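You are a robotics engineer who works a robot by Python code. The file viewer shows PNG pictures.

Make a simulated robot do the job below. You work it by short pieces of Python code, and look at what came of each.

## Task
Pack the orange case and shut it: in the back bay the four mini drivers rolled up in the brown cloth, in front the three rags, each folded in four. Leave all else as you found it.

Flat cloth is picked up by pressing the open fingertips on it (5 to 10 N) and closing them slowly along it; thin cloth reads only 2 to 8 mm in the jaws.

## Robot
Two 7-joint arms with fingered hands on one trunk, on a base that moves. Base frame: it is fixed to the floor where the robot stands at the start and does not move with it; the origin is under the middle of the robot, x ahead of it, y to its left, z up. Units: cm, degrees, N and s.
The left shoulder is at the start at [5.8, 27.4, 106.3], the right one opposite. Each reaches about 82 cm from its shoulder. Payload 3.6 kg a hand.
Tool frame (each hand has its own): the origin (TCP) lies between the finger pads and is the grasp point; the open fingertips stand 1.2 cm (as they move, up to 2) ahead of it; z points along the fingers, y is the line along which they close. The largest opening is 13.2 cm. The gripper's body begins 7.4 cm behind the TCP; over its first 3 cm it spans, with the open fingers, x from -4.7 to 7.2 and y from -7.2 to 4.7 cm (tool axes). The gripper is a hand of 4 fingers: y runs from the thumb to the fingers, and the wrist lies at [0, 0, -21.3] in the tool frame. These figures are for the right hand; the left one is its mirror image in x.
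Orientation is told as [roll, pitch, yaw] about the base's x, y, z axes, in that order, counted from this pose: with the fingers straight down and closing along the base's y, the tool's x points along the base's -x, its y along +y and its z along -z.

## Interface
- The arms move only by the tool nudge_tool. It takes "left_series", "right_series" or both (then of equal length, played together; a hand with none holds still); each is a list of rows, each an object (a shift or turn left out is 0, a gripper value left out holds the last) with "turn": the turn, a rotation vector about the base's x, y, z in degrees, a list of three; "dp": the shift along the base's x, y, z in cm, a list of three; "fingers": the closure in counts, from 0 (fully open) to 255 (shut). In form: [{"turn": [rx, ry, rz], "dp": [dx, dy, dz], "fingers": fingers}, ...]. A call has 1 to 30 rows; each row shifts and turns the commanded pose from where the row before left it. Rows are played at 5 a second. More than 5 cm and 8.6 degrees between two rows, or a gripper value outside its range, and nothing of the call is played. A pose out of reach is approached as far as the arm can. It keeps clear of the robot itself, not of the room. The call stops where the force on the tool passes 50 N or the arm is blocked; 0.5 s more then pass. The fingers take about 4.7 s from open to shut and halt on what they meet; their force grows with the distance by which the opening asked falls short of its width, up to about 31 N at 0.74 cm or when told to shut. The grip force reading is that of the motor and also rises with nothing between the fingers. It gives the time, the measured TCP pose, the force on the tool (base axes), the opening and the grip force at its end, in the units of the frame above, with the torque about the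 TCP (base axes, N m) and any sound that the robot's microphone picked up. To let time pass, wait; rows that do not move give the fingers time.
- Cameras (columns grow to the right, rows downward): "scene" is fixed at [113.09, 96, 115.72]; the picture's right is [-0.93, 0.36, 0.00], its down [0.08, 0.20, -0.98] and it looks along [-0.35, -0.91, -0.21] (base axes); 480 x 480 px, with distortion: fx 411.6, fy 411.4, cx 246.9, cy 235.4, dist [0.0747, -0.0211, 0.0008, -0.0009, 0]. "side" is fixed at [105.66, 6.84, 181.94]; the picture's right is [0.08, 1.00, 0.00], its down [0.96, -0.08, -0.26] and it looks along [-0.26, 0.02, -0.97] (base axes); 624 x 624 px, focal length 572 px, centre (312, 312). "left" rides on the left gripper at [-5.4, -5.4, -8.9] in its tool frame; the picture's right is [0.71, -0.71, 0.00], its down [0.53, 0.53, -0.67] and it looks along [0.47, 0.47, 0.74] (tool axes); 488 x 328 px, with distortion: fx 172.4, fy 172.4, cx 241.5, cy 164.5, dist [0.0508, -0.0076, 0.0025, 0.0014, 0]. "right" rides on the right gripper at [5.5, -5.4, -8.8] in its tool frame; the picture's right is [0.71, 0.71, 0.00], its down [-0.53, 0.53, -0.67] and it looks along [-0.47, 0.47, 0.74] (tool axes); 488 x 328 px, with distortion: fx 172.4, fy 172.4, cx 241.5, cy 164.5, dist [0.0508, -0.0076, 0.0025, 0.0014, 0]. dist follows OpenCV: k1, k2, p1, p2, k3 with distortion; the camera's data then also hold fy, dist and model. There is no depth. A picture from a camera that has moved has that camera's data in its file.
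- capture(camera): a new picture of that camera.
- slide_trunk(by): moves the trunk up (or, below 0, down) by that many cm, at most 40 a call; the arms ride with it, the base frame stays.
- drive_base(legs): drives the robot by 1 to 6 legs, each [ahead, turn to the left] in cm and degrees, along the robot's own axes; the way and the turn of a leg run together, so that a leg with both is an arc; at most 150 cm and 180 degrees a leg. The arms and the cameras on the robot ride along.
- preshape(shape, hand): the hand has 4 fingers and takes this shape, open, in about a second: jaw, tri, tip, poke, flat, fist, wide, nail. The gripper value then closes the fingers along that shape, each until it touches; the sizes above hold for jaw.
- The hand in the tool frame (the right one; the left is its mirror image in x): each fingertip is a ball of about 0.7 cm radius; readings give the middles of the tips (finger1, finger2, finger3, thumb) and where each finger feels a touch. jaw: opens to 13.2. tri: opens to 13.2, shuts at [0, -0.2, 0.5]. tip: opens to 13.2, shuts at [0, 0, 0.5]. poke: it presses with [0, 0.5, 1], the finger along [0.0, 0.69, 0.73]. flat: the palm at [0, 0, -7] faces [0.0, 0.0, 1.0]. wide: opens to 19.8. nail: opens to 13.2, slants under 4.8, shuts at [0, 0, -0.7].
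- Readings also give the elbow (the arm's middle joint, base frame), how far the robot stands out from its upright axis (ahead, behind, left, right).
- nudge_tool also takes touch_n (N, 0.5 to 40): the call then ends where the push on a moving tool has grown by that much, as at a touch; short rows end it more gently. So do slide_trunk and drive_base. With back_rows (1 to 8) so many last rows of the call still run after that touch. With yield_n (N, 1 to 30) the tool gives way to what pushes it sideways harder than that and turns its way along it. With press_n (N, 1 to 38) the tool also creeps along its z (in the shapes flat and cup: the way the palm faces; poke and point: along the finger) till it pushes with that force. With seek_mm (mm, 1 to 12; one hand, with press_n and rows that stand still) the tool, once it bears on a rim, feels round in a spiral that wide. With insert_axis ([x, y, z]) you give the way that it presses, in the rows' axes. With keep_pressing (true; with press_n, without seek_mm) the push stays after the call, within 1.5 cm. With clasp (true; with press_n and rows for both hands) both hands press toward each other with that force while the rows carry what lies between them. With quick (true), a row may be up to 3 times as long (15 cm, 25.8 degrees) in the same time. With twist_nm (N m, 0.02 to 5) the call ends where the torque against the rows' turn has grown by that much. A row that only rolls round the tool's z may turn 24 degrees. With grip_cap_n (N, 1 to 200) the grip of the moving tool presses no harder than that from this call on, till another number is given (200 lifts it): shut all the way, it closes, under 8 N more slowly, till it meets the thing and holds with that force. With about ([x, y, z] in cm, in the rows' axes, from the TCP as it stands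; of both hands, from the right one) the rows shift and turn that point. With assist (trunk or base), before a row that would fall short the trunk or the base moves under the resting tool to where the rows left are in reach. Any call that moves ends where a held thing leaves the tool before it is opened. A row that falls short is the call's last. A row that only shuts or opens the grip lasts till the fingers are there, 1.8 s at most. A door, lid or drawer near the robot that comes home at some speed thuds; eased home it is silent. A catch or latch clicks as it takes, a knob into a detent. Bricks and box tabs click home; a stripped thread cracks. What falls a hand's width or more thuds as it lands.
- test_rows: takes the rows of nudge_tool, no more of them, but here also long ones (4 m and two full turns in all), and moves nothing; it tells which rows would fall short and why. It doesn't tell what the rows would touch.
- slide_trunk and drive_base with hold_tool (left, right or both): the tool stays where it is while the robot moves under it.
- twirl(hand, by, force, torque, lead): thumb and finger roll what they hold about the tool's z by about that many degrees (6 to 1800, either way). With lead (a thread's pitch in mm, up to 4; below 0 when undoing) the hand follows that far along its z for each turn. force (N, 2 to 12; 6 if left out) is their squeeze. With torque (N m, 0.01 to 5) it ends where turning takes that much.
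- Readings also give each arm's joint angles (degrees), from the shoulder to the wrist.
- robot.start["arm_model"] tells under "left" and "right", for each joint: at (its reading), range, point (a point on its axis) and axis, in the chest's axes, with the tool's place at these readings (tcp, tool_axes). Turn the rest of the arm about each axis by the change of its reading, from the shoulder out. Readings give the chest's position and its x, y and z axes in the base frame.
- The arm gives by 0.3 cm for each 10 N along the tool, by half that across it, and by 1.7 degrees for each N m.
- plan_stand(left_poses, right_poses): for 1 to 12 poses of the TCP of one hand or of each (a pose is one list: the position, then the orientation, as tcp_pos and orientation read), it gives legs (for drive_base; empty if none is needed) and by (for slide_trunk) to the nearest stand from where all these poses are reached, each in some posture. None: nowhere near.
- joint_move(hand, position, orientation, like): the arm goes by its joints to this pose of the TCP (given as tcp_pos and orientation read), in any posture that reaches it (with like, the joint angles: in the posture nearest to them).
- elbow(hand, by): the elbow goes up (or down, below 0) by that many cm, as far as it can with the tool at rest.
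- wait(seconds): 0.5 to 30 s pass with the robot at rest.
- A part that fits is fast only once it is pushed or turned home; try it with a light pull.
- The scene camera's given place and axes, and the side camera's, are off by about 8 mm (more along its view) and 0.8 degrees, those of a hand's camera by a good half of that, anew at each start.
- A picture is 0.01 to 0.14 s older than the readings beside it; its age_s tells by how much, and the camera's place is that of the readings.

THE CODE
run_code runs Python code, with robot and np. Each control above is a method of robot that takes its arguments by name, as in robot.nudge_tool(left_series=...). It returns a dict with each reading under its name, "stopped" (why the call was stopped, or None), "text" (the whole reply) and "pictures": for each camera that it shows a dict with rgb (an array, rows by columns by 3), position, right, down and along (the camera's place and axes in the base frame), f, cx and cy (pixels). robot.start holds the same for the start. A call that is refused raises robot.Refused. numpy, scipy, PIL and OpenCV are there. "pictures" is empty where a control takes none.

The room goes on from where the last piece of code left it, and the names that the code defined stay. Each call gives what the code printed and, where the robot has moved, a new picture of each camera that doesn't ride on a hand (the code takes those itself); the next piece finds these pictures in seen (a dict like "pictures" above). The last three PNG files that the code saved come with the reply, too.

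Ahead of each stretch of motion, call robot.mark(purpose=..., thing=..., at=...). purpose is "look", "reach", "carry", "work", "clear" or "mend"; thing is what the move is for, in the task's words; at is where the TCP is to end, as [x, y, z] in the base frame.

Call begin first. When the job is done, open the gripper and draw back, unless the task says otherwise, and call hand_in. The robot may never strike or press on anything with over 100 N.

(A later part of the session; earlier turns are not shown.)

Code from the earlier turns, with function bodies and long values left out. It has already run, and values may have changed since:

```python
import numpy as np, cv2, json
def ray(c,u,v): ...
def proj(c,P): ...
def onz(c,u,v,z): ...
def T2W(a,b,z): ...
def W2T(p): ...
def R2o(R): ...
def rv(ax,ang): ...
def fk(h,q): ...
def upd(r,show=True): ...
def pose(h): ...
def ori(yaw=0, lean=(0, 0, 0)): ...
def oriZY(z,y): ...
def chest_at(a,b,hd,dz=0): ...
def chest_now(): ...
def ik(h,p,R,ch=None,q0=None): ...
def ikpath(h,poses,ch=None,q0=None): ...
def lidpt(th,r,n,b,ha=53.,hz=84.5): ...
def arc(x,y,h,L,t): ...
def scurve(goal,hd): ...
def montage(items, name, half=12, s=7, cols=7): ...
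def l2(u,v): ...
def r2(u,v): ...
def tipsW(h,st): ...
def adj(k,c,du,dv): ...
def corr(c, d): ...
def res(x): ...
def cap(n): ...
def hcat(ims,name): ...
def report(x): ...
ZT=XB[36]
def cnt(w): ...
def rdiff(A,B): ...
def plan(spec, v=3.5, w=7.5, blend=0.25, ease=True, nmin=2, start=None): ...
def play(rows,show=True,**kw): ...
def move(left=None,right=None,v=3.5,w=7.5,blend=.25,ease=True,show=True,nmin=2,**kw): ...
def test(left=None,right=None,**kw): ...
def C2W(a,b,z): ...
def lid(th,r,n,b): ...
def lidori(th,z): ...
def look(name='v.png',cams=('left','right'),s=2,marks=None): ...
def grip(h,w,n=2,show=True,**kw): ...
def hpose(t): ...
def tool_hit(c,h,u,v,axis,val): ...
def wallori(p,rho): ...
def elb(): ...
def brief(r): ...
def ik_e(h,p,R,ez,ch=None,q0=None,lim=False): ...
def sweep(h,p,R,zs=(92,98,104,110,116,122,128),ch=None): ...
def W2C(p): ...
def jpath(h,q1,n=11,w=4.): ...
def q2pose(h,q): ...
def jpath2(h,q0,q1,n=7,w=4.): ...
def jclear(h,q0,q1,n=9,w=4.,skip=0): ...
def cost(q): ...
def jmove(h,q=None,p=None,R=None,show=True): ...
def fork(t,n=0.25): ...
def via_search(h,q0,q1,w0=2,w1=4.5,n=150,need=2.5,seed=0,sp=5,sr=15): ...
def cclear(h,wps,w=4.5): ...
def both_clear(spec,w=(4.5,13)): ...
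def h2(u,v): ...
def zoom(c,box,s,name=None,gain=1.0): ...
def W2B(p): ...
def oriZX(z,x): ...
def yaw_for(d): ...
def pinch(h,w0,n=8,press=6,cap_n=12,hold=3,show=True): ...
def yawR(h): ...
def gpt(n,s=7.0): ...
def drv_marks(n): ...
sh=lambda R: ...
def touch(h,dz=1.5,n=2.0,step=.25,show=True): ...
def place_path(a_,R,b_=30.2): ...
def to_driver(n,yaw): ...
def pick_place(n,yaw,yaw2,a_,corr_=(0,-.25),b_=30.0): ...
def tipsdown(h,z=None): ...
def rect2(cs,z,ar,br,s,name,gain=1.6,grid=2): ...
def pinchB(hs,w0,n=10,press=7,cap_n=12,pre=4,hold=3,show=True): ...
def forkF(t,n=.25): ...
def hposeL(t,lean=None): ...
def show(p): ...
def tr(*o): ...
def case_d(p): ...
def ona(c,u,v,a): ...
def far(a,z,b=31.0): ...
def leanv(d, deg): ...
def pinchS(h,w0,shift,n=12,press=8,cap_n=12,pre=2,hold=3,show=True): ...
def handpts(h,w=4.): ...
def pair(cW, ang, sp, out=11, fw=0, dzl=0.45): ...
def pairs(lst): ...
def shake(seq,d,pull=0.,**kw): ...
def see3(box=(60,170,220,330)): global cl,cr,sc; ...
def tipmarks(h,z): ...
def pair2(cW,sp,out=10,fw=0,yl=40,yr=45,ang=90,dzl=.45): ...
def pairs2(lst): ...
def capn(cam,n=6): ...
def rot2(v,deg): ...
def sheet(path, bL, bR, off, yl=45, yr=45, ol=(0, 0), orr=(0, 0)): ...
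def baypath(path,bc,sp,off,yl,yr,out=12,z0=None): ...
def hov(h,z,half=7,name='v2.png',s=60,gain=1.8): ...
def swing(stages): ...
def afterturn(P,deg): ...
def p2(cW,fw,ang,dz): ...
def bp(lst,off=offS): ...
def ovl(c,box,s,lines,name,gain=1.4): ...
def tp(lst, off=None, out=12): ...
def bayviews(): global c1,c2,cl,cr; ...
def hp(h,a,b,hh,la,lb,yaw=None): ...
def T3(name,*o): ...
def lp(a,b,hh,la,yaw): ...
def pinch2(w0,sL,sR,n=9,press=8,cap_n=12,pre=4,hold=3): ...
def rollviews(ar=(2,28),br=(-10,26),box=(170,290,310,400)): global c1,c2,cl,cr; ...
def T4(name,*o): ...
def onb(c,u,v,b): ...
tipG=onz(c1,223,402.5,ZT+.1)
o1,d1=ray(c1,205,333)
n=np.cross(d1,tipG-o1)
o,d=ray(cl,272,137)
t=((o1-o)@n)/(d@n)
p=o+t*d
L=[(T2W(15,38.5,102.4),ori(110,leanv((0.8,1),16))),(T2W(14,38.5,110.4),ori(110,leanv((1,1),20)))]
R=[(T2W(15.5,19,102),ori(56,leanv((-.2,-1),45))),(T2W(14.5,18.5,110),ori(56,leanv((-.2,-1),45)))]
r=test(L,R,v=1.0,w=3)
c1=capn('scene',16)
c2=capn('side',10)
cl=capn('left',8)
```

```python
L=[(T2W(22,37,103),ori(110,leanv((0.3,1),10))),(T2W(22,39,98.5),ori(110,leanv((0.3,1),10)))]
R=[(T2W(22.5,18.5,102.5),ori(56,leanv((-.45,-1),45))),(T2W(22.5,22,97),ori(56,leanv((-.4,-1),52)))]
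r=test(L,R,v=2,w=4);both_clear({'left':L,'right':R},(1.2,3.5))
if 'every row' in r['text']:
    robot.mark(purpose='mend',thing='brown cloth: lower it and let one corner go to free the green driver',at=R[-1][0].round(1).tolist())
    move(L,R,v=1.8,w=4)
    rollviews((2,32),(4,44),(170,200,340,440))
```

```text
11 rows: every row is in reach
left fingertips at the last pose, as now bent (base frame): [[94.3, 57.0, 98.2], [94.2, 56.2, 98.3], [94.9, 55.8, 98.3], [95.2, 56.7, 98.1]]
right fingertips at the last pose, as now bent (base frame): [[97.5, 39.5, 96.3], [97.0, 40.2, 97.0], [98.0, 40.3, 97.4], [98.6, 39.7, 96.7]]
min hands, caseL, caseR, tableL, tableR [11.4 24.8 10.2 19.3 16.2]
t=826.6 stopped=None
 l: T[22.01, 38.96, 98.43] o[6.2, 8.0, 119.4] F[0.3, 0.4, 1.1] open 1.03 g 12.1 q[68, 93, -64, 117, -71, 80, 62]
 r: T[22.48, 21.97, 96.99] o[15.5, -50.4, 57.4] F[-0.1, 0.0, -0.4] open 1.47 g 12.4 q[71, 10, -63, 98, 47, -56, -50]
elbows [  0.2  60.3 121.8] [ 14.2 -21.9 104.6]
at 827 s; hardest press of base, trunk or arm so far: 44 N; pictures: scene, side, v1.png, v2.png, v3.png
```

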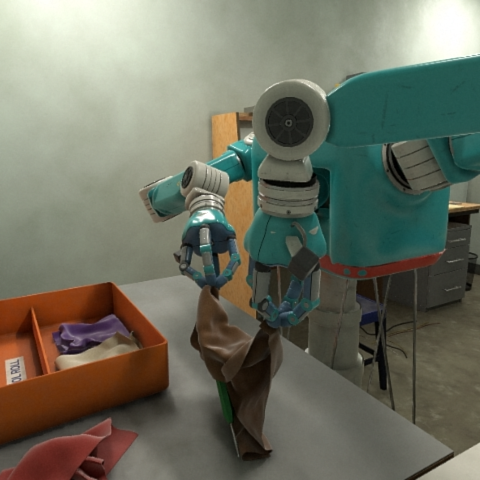

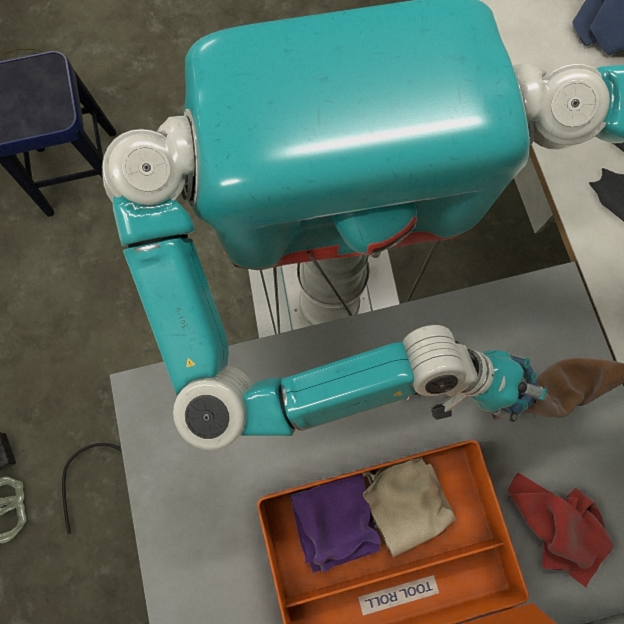

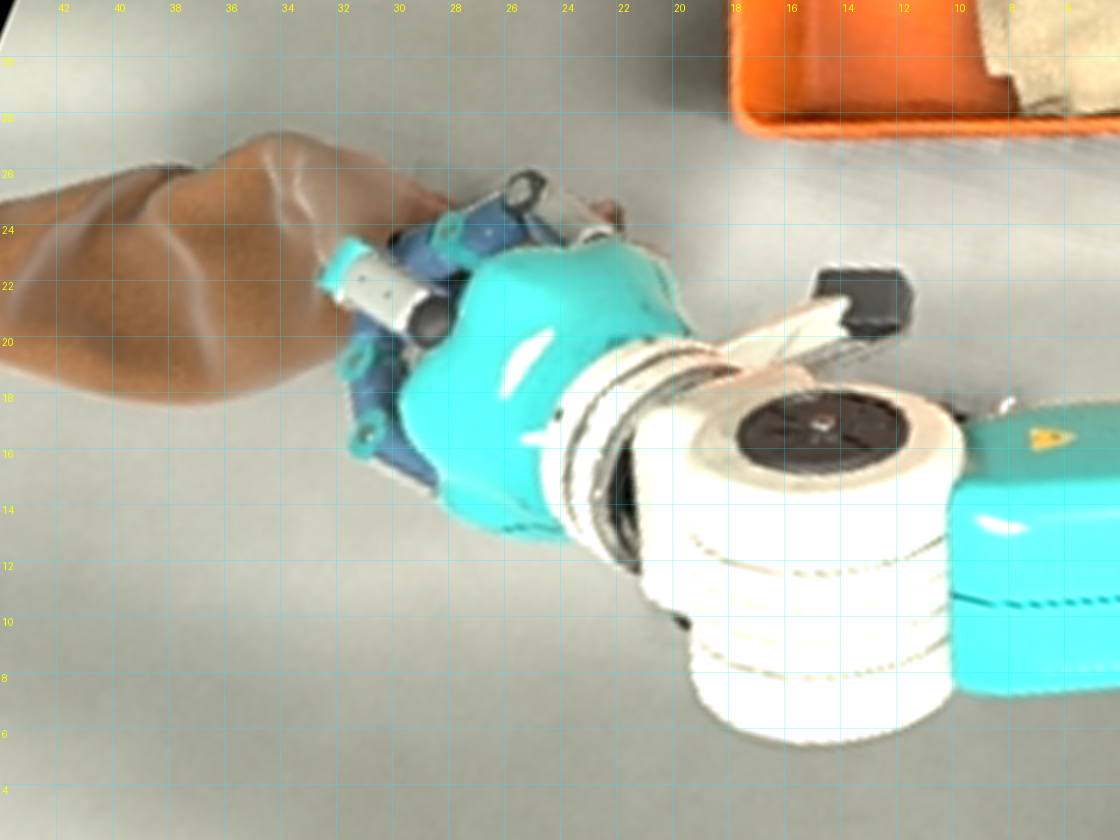

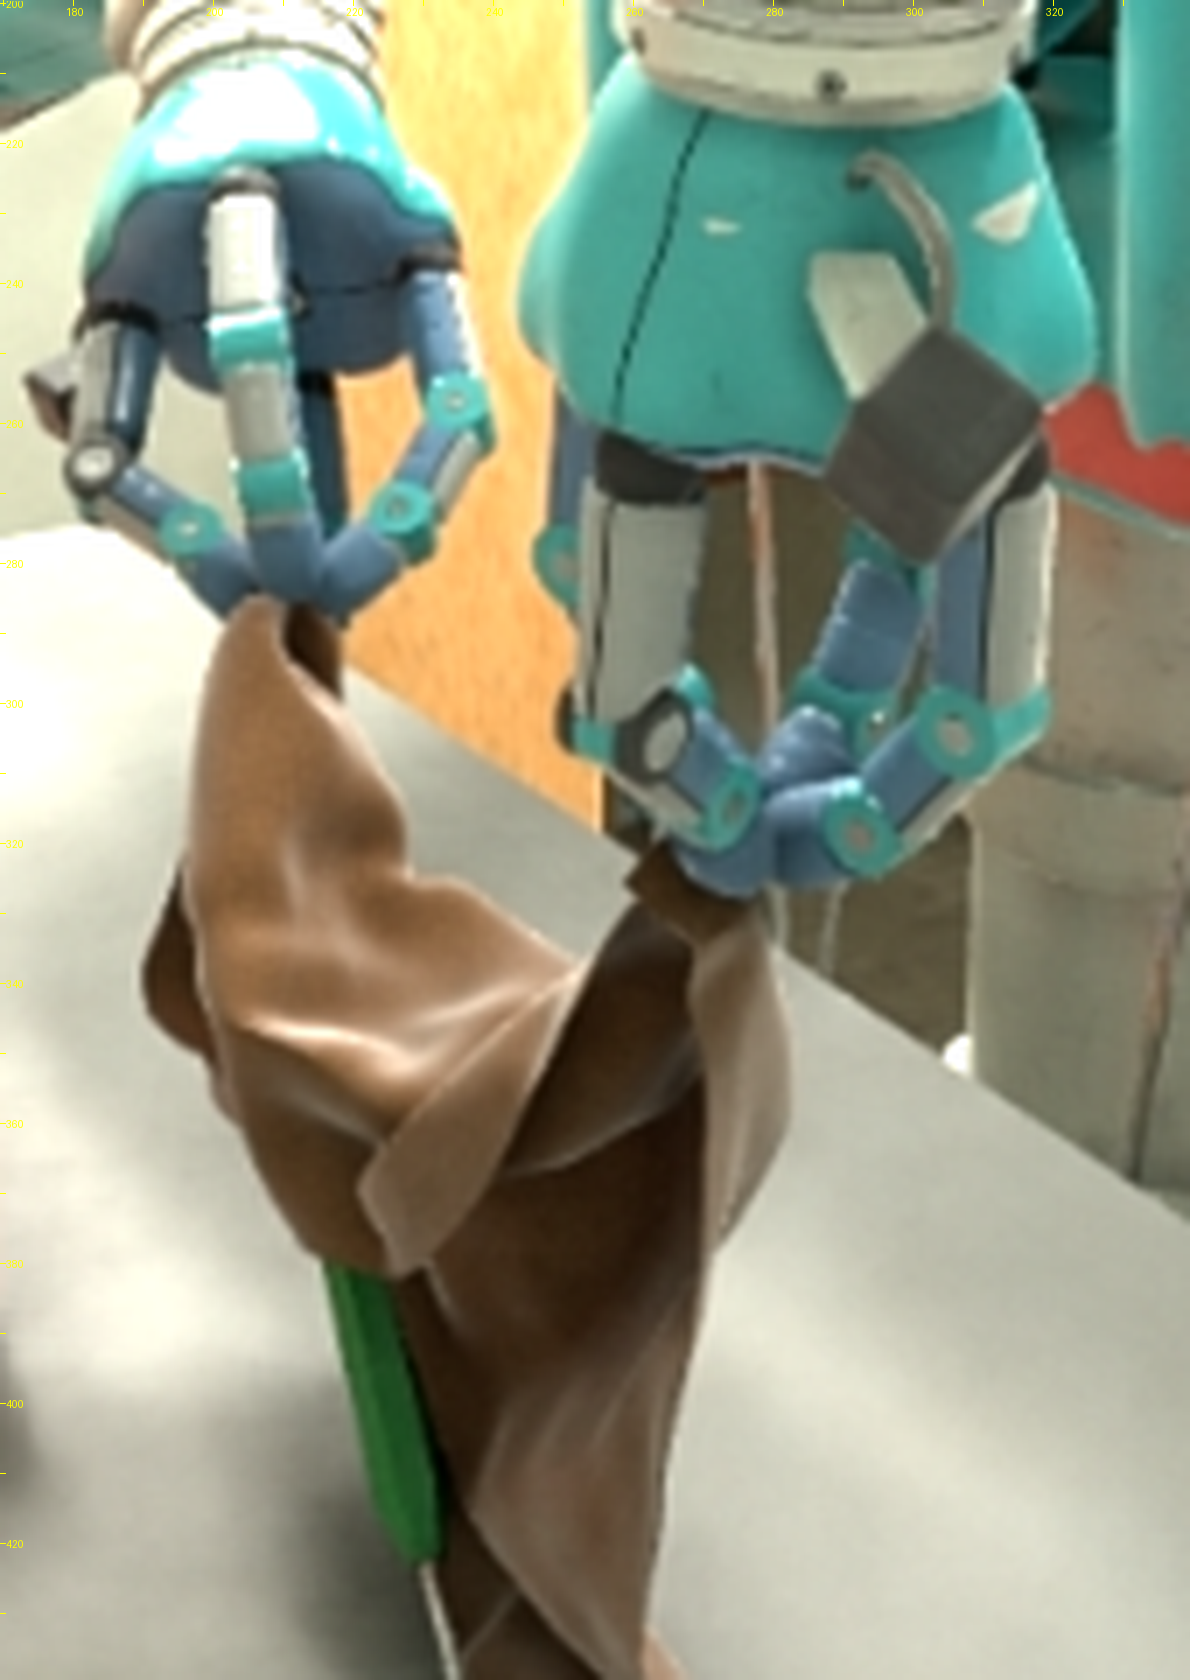

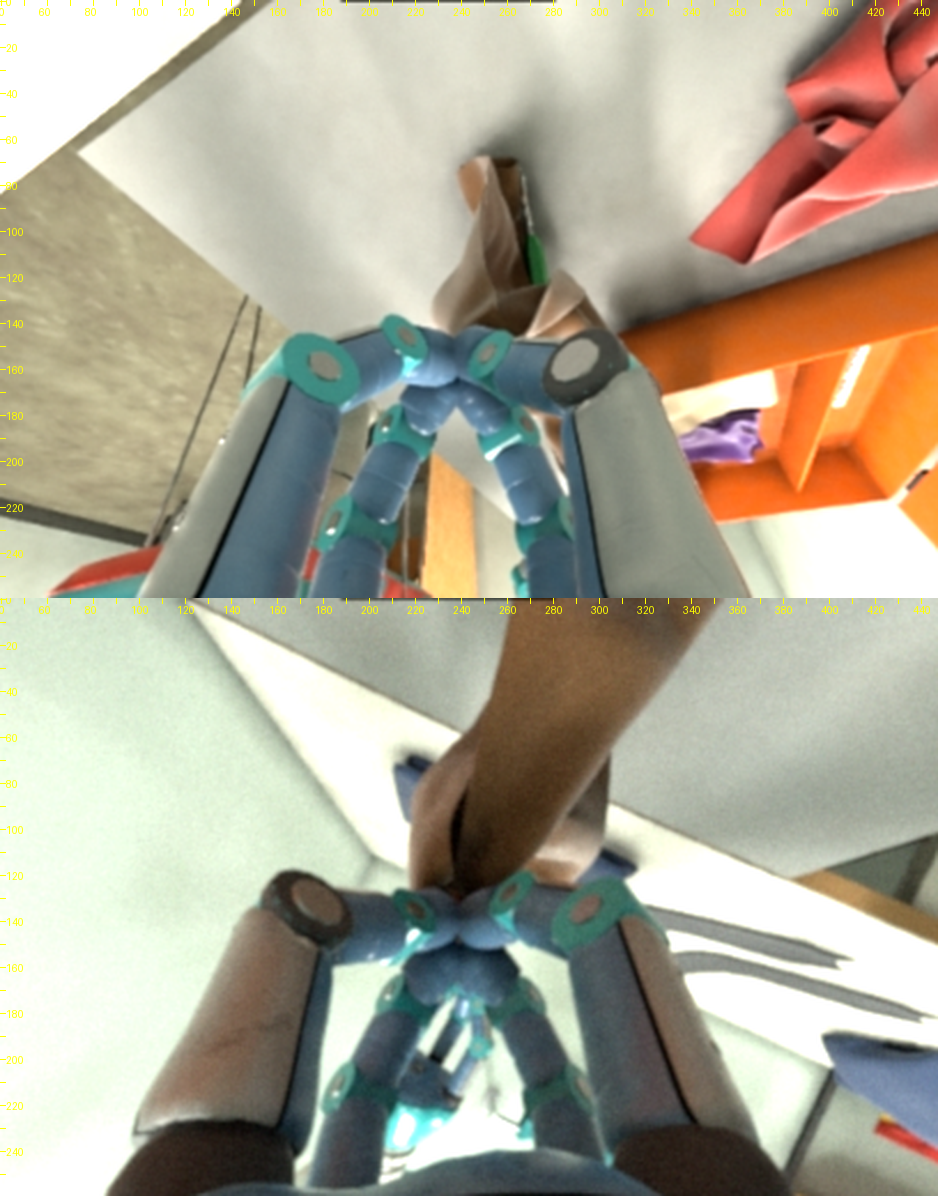

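```python
R=[(T2W(22.5,22,97),None,4.0),(T2W(20,8,100),ori(56,leanv((-.3,-1),48)))]
grip('right',4.0,n=3)
move(None,R[1:],v=3)
rollviews((2,32),(4,44),(170,270,340,480))
```

```text
t=828.5 stopped=None
 l: T[22.02, 38.94, 98.47] o[6.1, 8.0, 119.4] F[0.4, 0.3, 1.0] open 1.03 g 12.4 q[68, 93, -64, 117, -71, 80, 62]
 r: T[22.49, 21.96, 97.02] o[15.5, -50.4, 57.4] F[-0.1, 0.0, -0.1] open 3.96 g 0.0 q[71, 10, -63, 98, 47, -56, -49]
  left_mean force: [0.31, 0.38, 1.03]
  right_mean force: [-0.03, -0.01, -0.2]
elbows [  0.2  60.3 121.8] [ 14.2 -21.9 104.6]
t=830.5 stopped=None
 l: T[22.02, 38.94, 98.47] o[6.1, 8.0, 119.4] F[0.3, 0.5, 0.9] open 1.03 g 11.7 q[68, 93, -64, 117, -71, 80, 62]
 r: T[19.92, 8.05, 100.03] o[18.2, -45.4, 57.5] F[0.0, 0.2, -0.2] open 3.96 g 0.0 q[66, 33, -56, 121, 64, -61, -54]
elbows [  0.2  60.3 121.8] [ 12.7 -34.8 106.3]
at 831 s; hardest press of base, trunk or arm so far: 44 N; pictures: scene, side, v1.png, v2.png, v3.png
```

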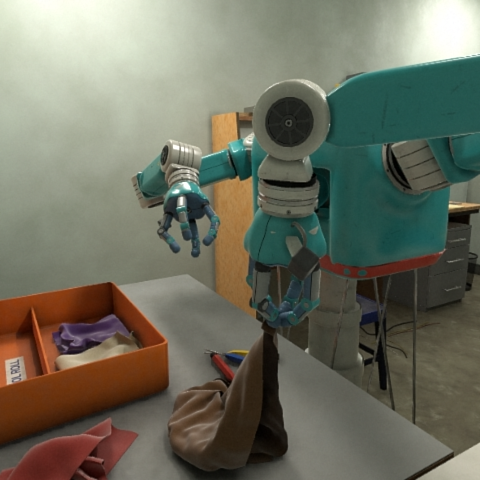

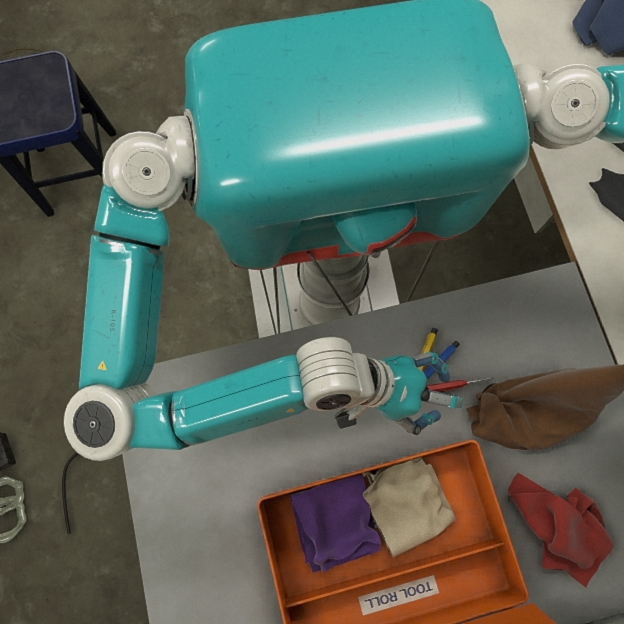

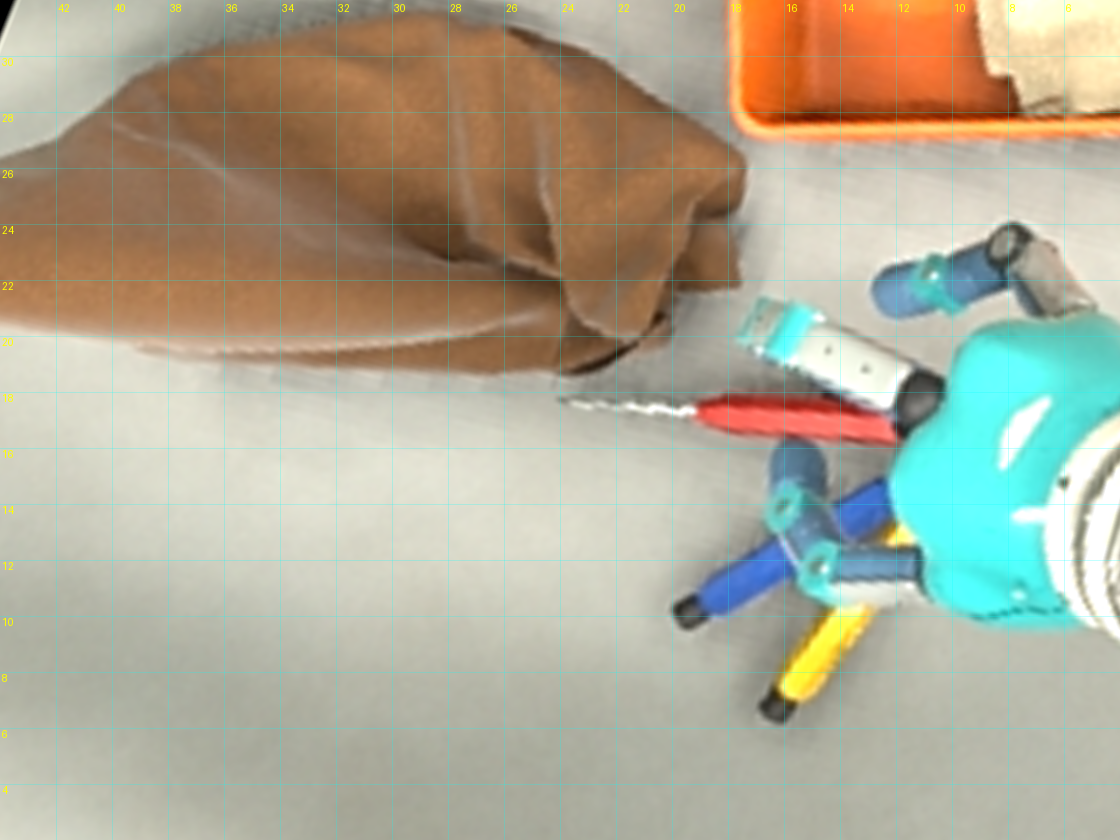

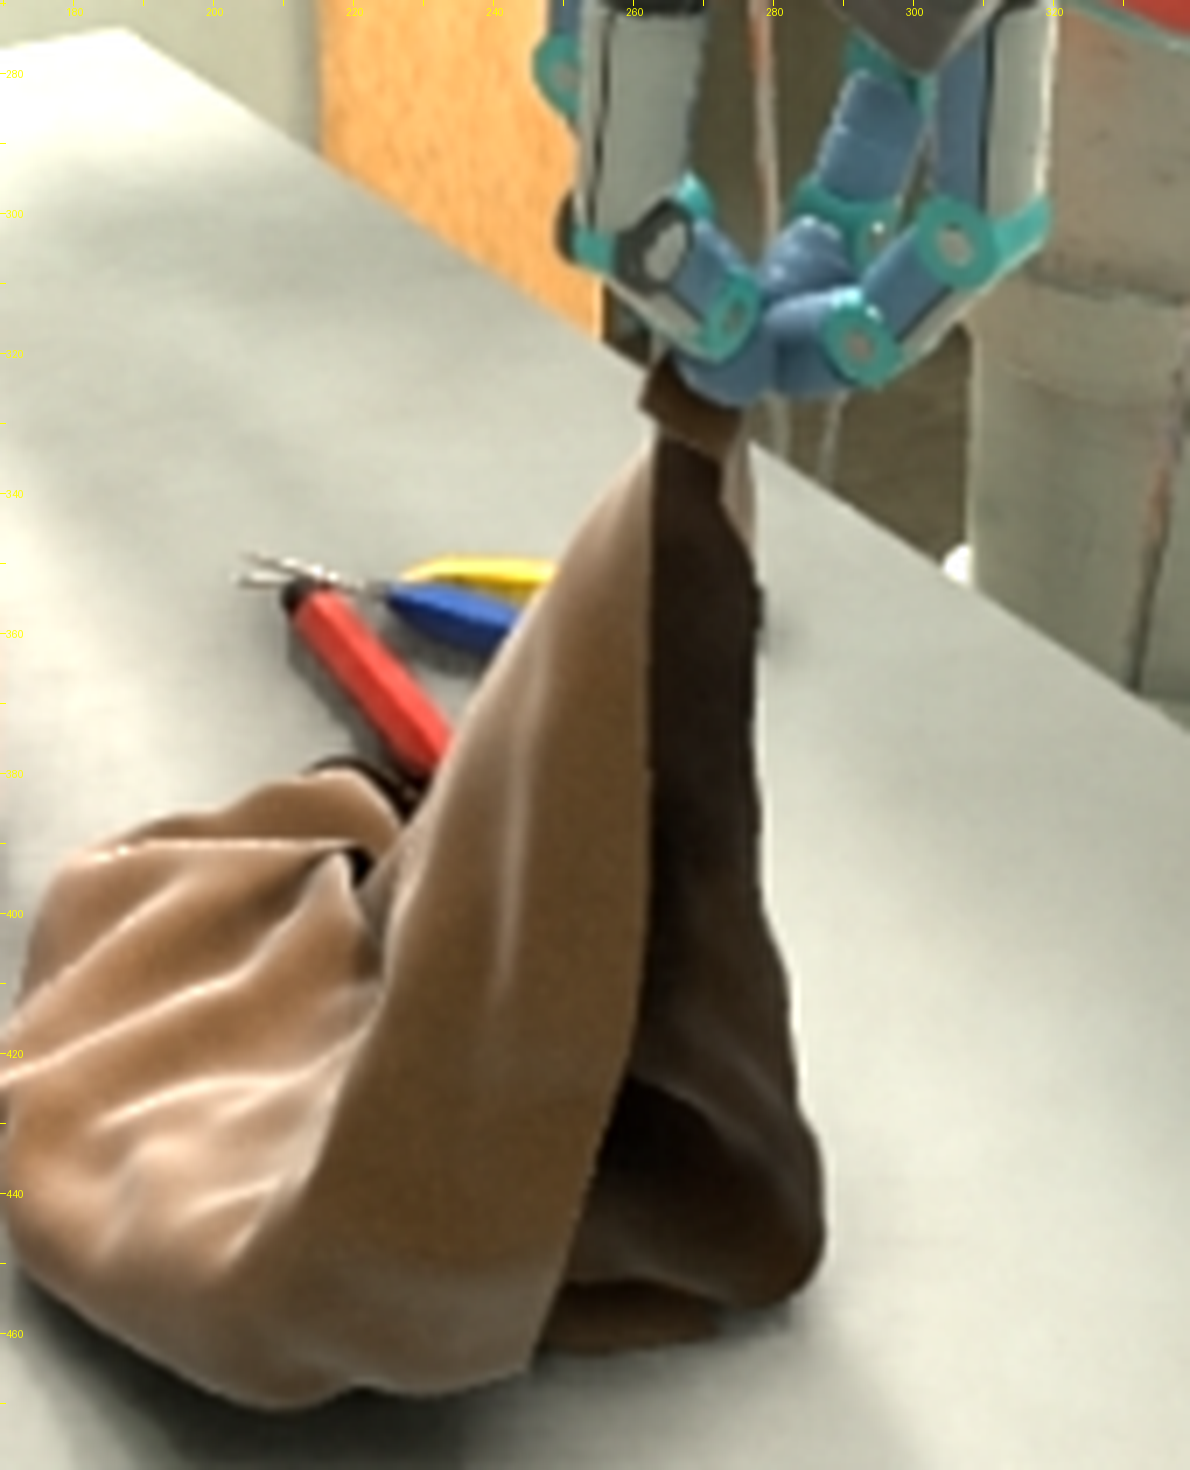

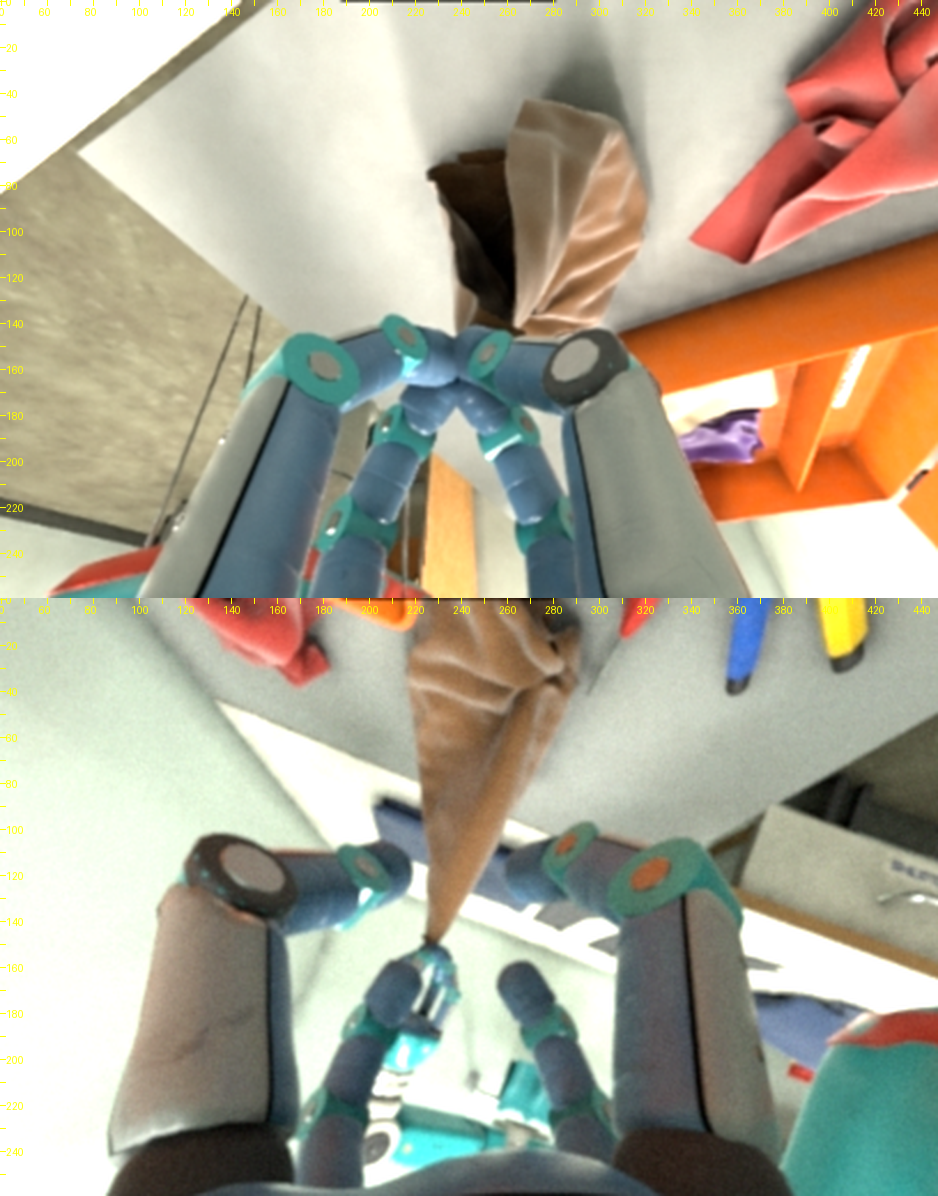

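```python
L=[(T2W(22.5,32,104),ori(115,leanv((0.2,1),15))),(T2W(22.5,28,112),ori(120,leanv((0.1,1),28)))]
r=test(L,None,v=1.6,w=4);both_clear({'left':L},(1.2,4))
if 'every row' in r['text']:
    robot.mark(purpose='mend',thing='brown cloth: lift it off the green driver',at=L[-1][0].round(1).tolist())
    move(L,None,v=1.6,w=4)
    rollviews((2,32),(4,44),(140,170,320,460))
```

```text
14 rows: every row is in reach
left fingertips at the last pose, as now bent (base frame): [[96.4, 46.1, 111.5], [96.5, 45.3, 111.9], [97.3, 45.1, 112.0], [97.4, 46.0, 111.5]]
min hands, caseL, caseR, tableL, tableR [18.5 23.1 12.9 19.7 19.2]
t=834.0 stopped=None
 l: T[22.53, 28.02, 111.94] o[17.0, 22.4, 132.8] F[0.5, 0.3, 0.8] open 0.9 g 12.1 q[82, 87, -56, 113, -52, 82, 82]
 r: T[19.97, 8.07, 100.02] o[18.2, -45.4, 57.5] F[0.0, 0.2, -0.2] open 3.96 g 0.1 q[66, 33, -56, 121, 64, -61, -54]
elbows [  3.7  58.1 123.9] [ 12.7 -34.8 106.3]
at 837 s; hardest press of base, trunk or arm so far: 44 N; pictures: scene, side, v1.png, v3.png
```

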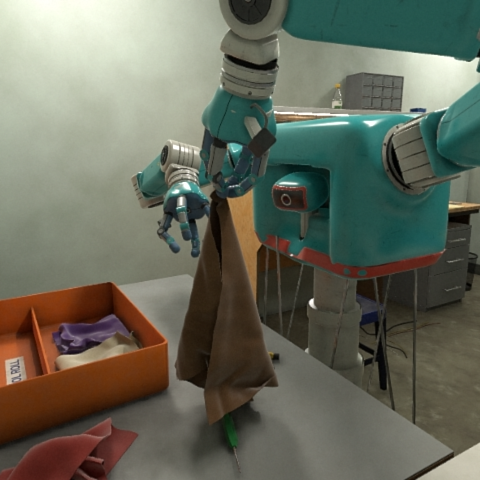

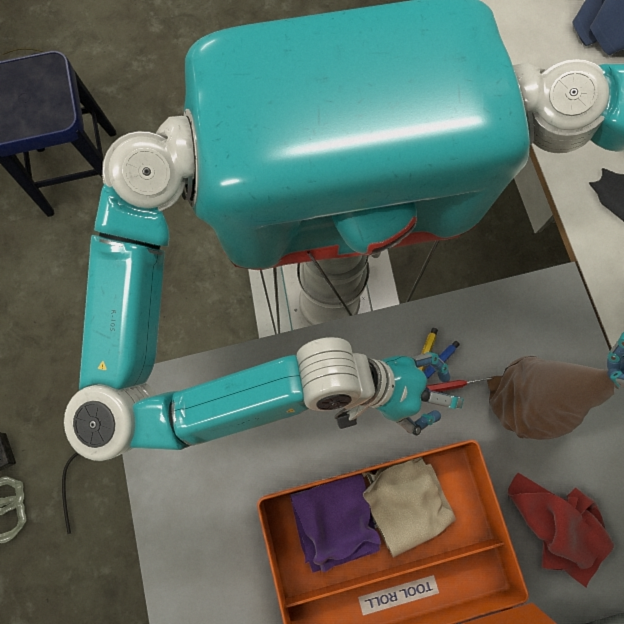

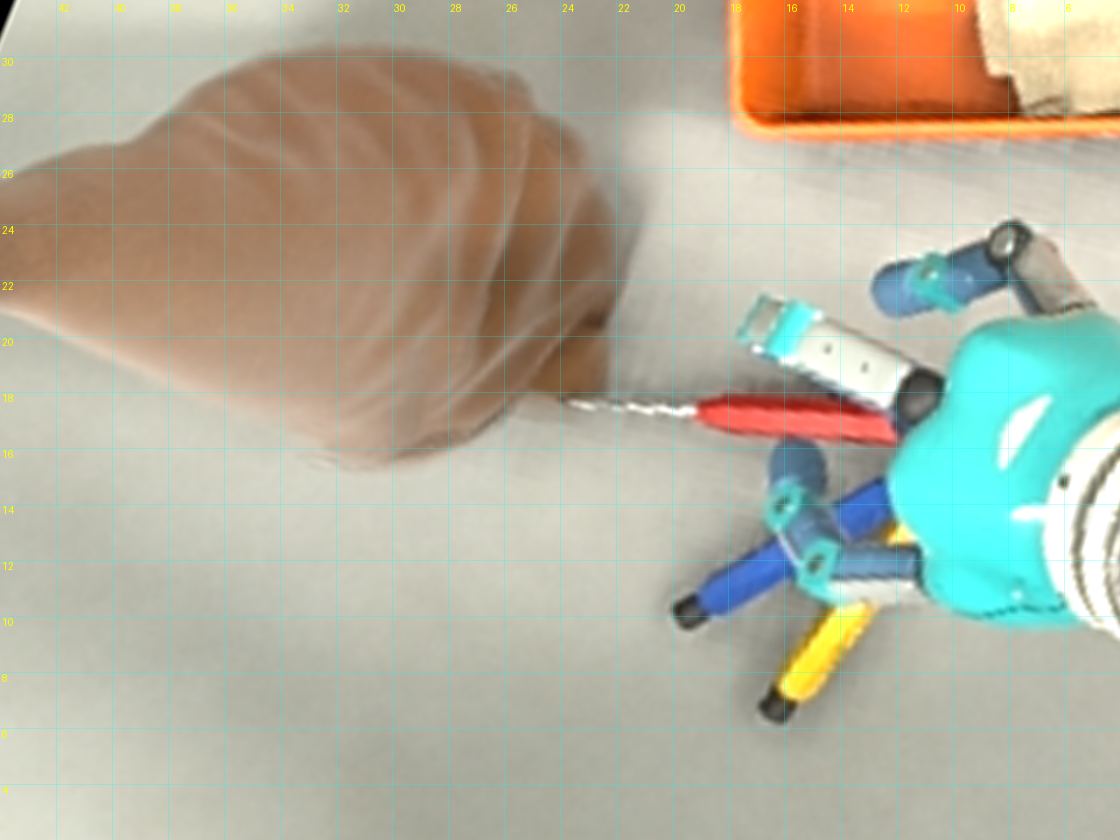

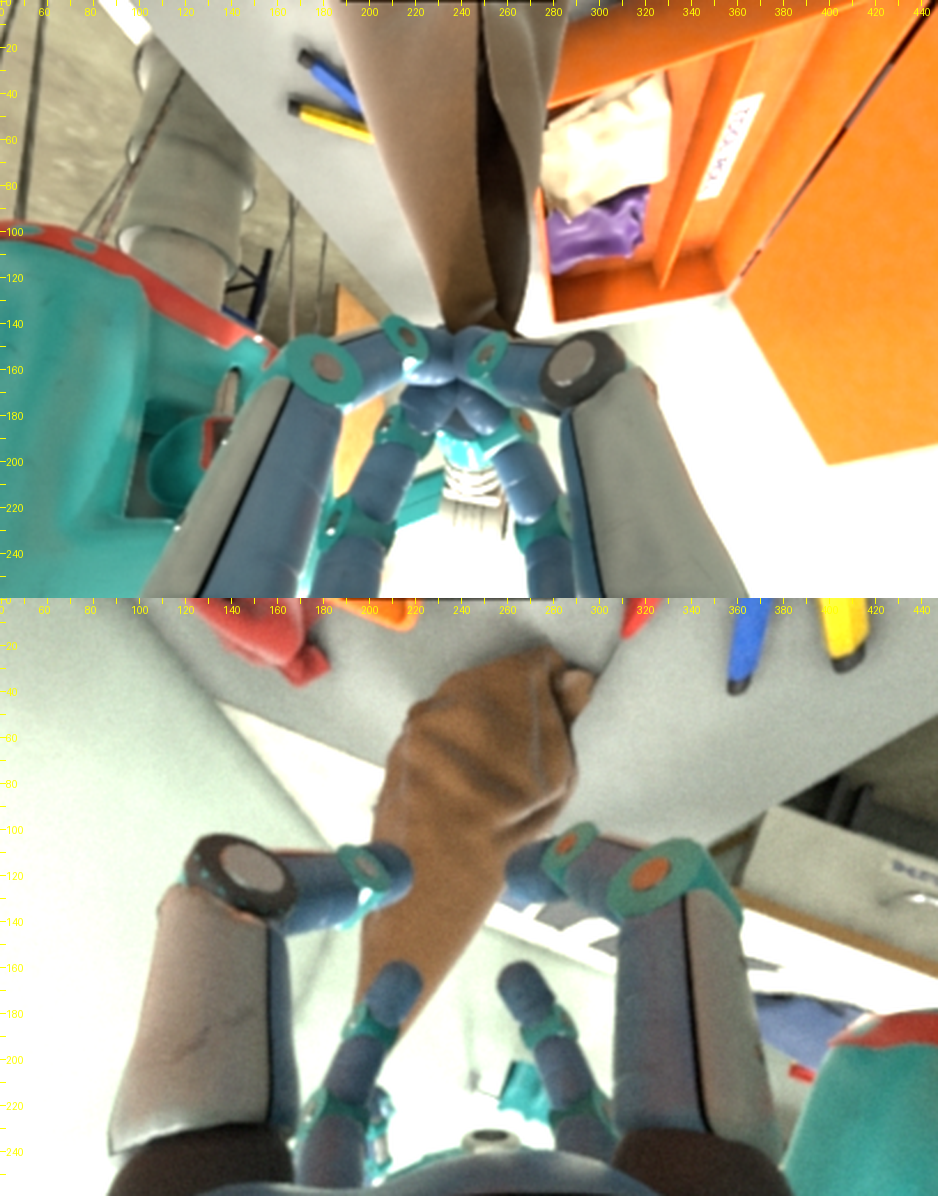

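```python
L=[(T2W(21.5,25,121),ori(125,leanv((0.05,1),36)))]
r=test(L,None,v=1.6,w=4)
if 'every row' in r['text']:
    move(L,None,v=1.4,w=4)
    c1=capn('scene',8);c2=capn('side',6);cr=capn('right',4);cl=capn('left',4)
    zoom(c1,(130,110,330,480),3.2,'v1.png',1.9);zoom(cr,(120,0,380,260),4,'v2.png',1.9);rect2([c2],ZT+.8,(2,32),(4,44),24,'v3.png',2.0)
```

```text
9 rows: every row is in reach
left fingertips at the last pose, as now bent (base frame): [[95.9, 42.8, 120.6], [95.9, 42.2, 121.0], [96.8, 42.0, 121.1], [96.8, 42.8, 120.5]]
t=839.4 stopped=None
 l: T[21.5, 25.01, 120.95] o[24.0, 27.7, 140.1] F[0.5, 0.4, 0.8] open 0.87 g 12.2 q[89, 85, -50, 107, -43, 84, 92]
 r: T[19.98, 8.07, 100.01] o[18.2, -45.4, 57.5] F[0.0, 0.1, -0.2] open 3.96 g 0.0 q[66, 33, -56, 121, 64, -61, -54]
elbows [  4.6  57.  125.9] [ 12.7 -34.8 106.3]
at 840 s; hardest press of base, trunk or arm so far: 44 N; pictures: scene, side, v1.png, v2.png, v3.png
```

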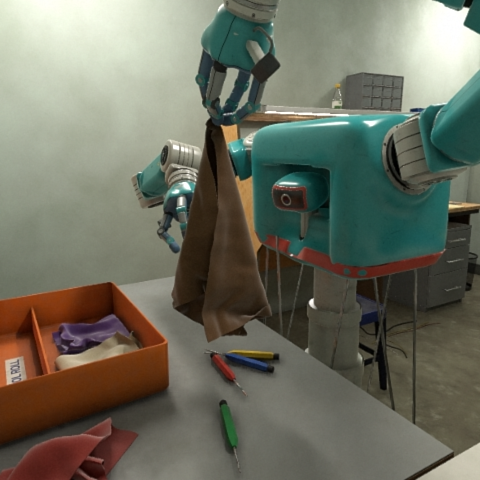

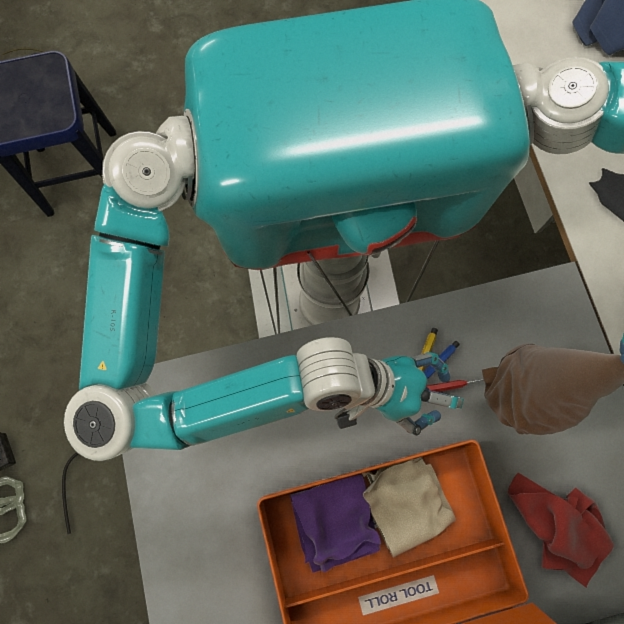

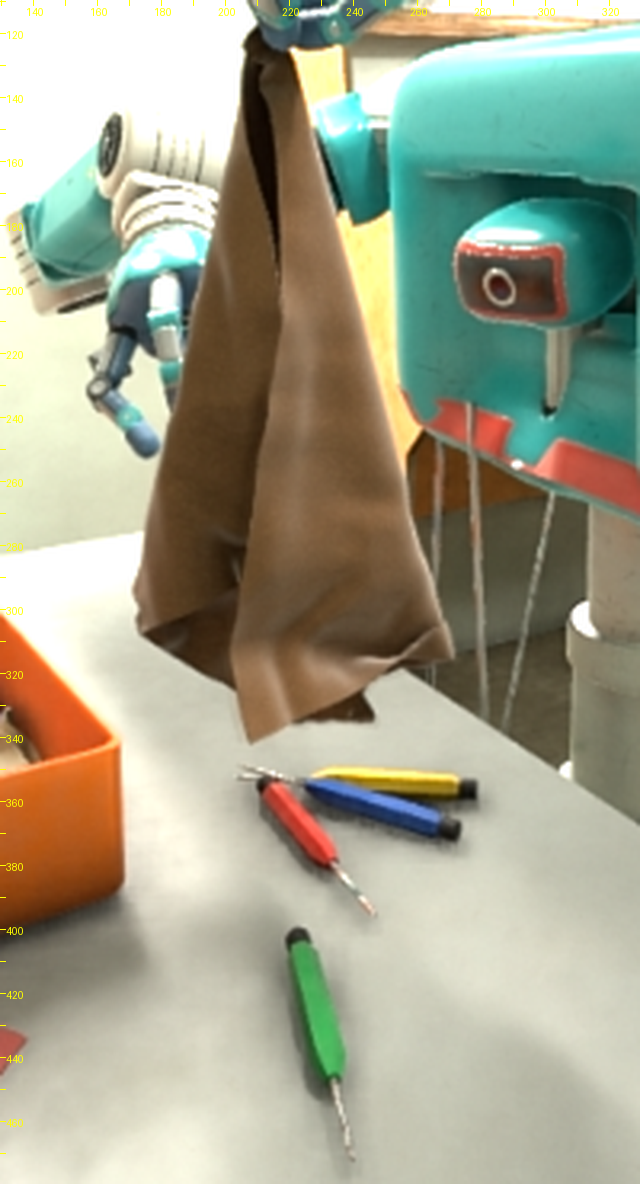

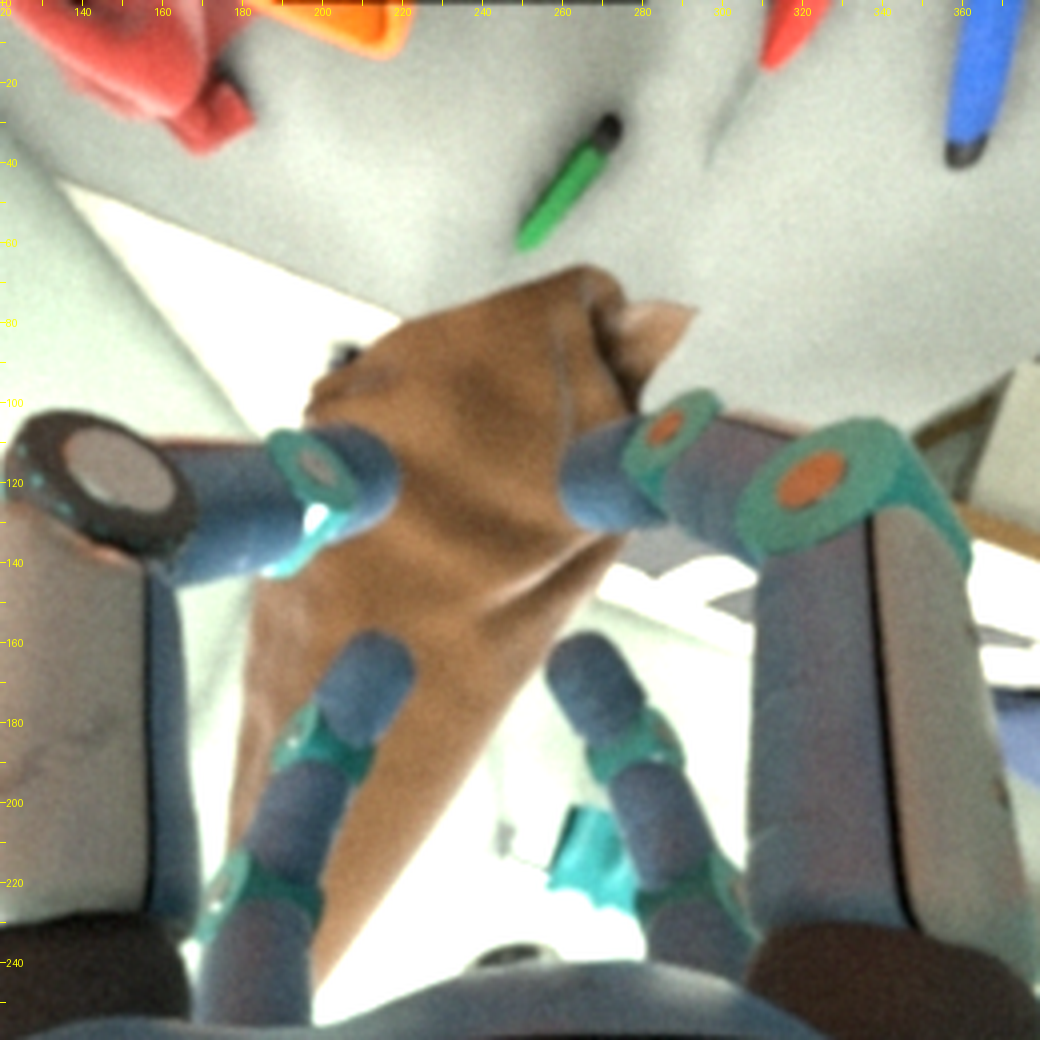

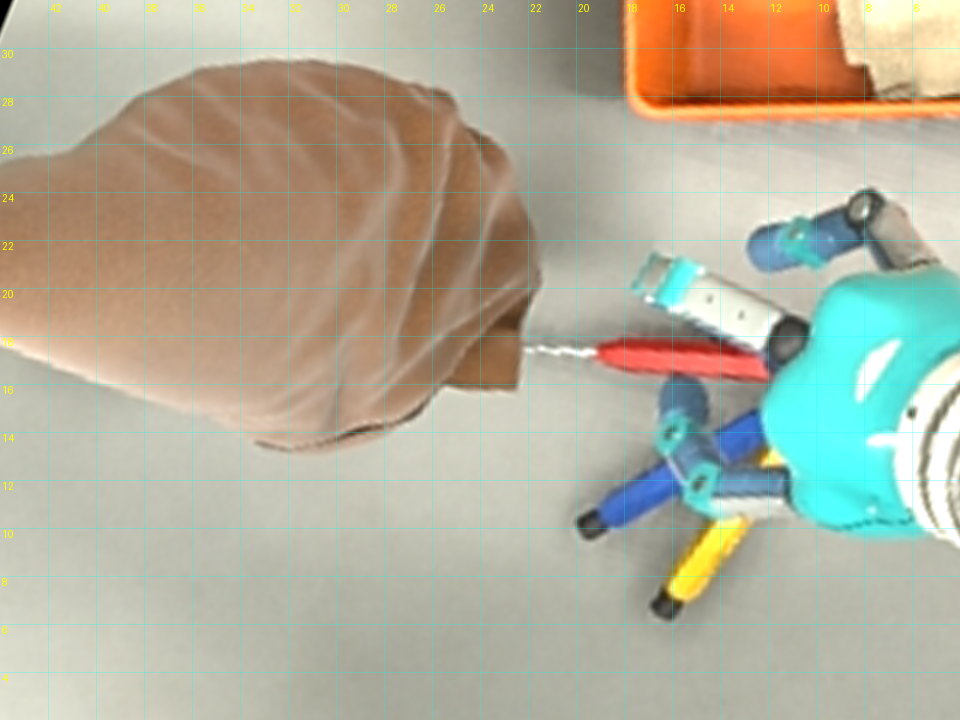

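```python
zoom(c1,(160,260,290,355),8,'v1.png',2.4);zoom(c2,(470,330,600,450),7,'v2.png',2.0);zoom(cr,(180,50,310,150),8,'v3.png',2.2)
G=pose('left')[0]
p=T4('cornerA',(c1,246,335),(cr,293,77),(c2,483,369));print(np.linalg.norm(p-G))
for b in(22,25,28,31,34):
    q=onb(c1,208,341,b);print(b,(W2T(q)-[0,0,ZT]).round(1),np.linalg.norm(q-G).round(1),proj(cr,q).round(0),proj(c2,q).round(0))
```

```text
cornerA [16.3 20.4  8.4] [0.77, 0.63, 0.15]
35.34553739775801
22 [23.  22.  10.1] 33.1 [[246.  81.]] [[509. 404.]]
25 [24.4 25.  11.7] 31.5 [[233.  96.]] [[533. 407.]]
28 [25.7 28.  13.3] 30.2 [[223. 109.]] [[558. 409.]]
31 [27.1 31.  14.9] 29.3 [[215. 119.]] [[584. 412.]]
34 [28.4 34.  16.5] 28.9 [[208. 128.]] [[611. 415.]]
at 840 s; hardest press of base, trunk or arm so far: 44 N; pictures: v1.png, v2.png, v3.png
```

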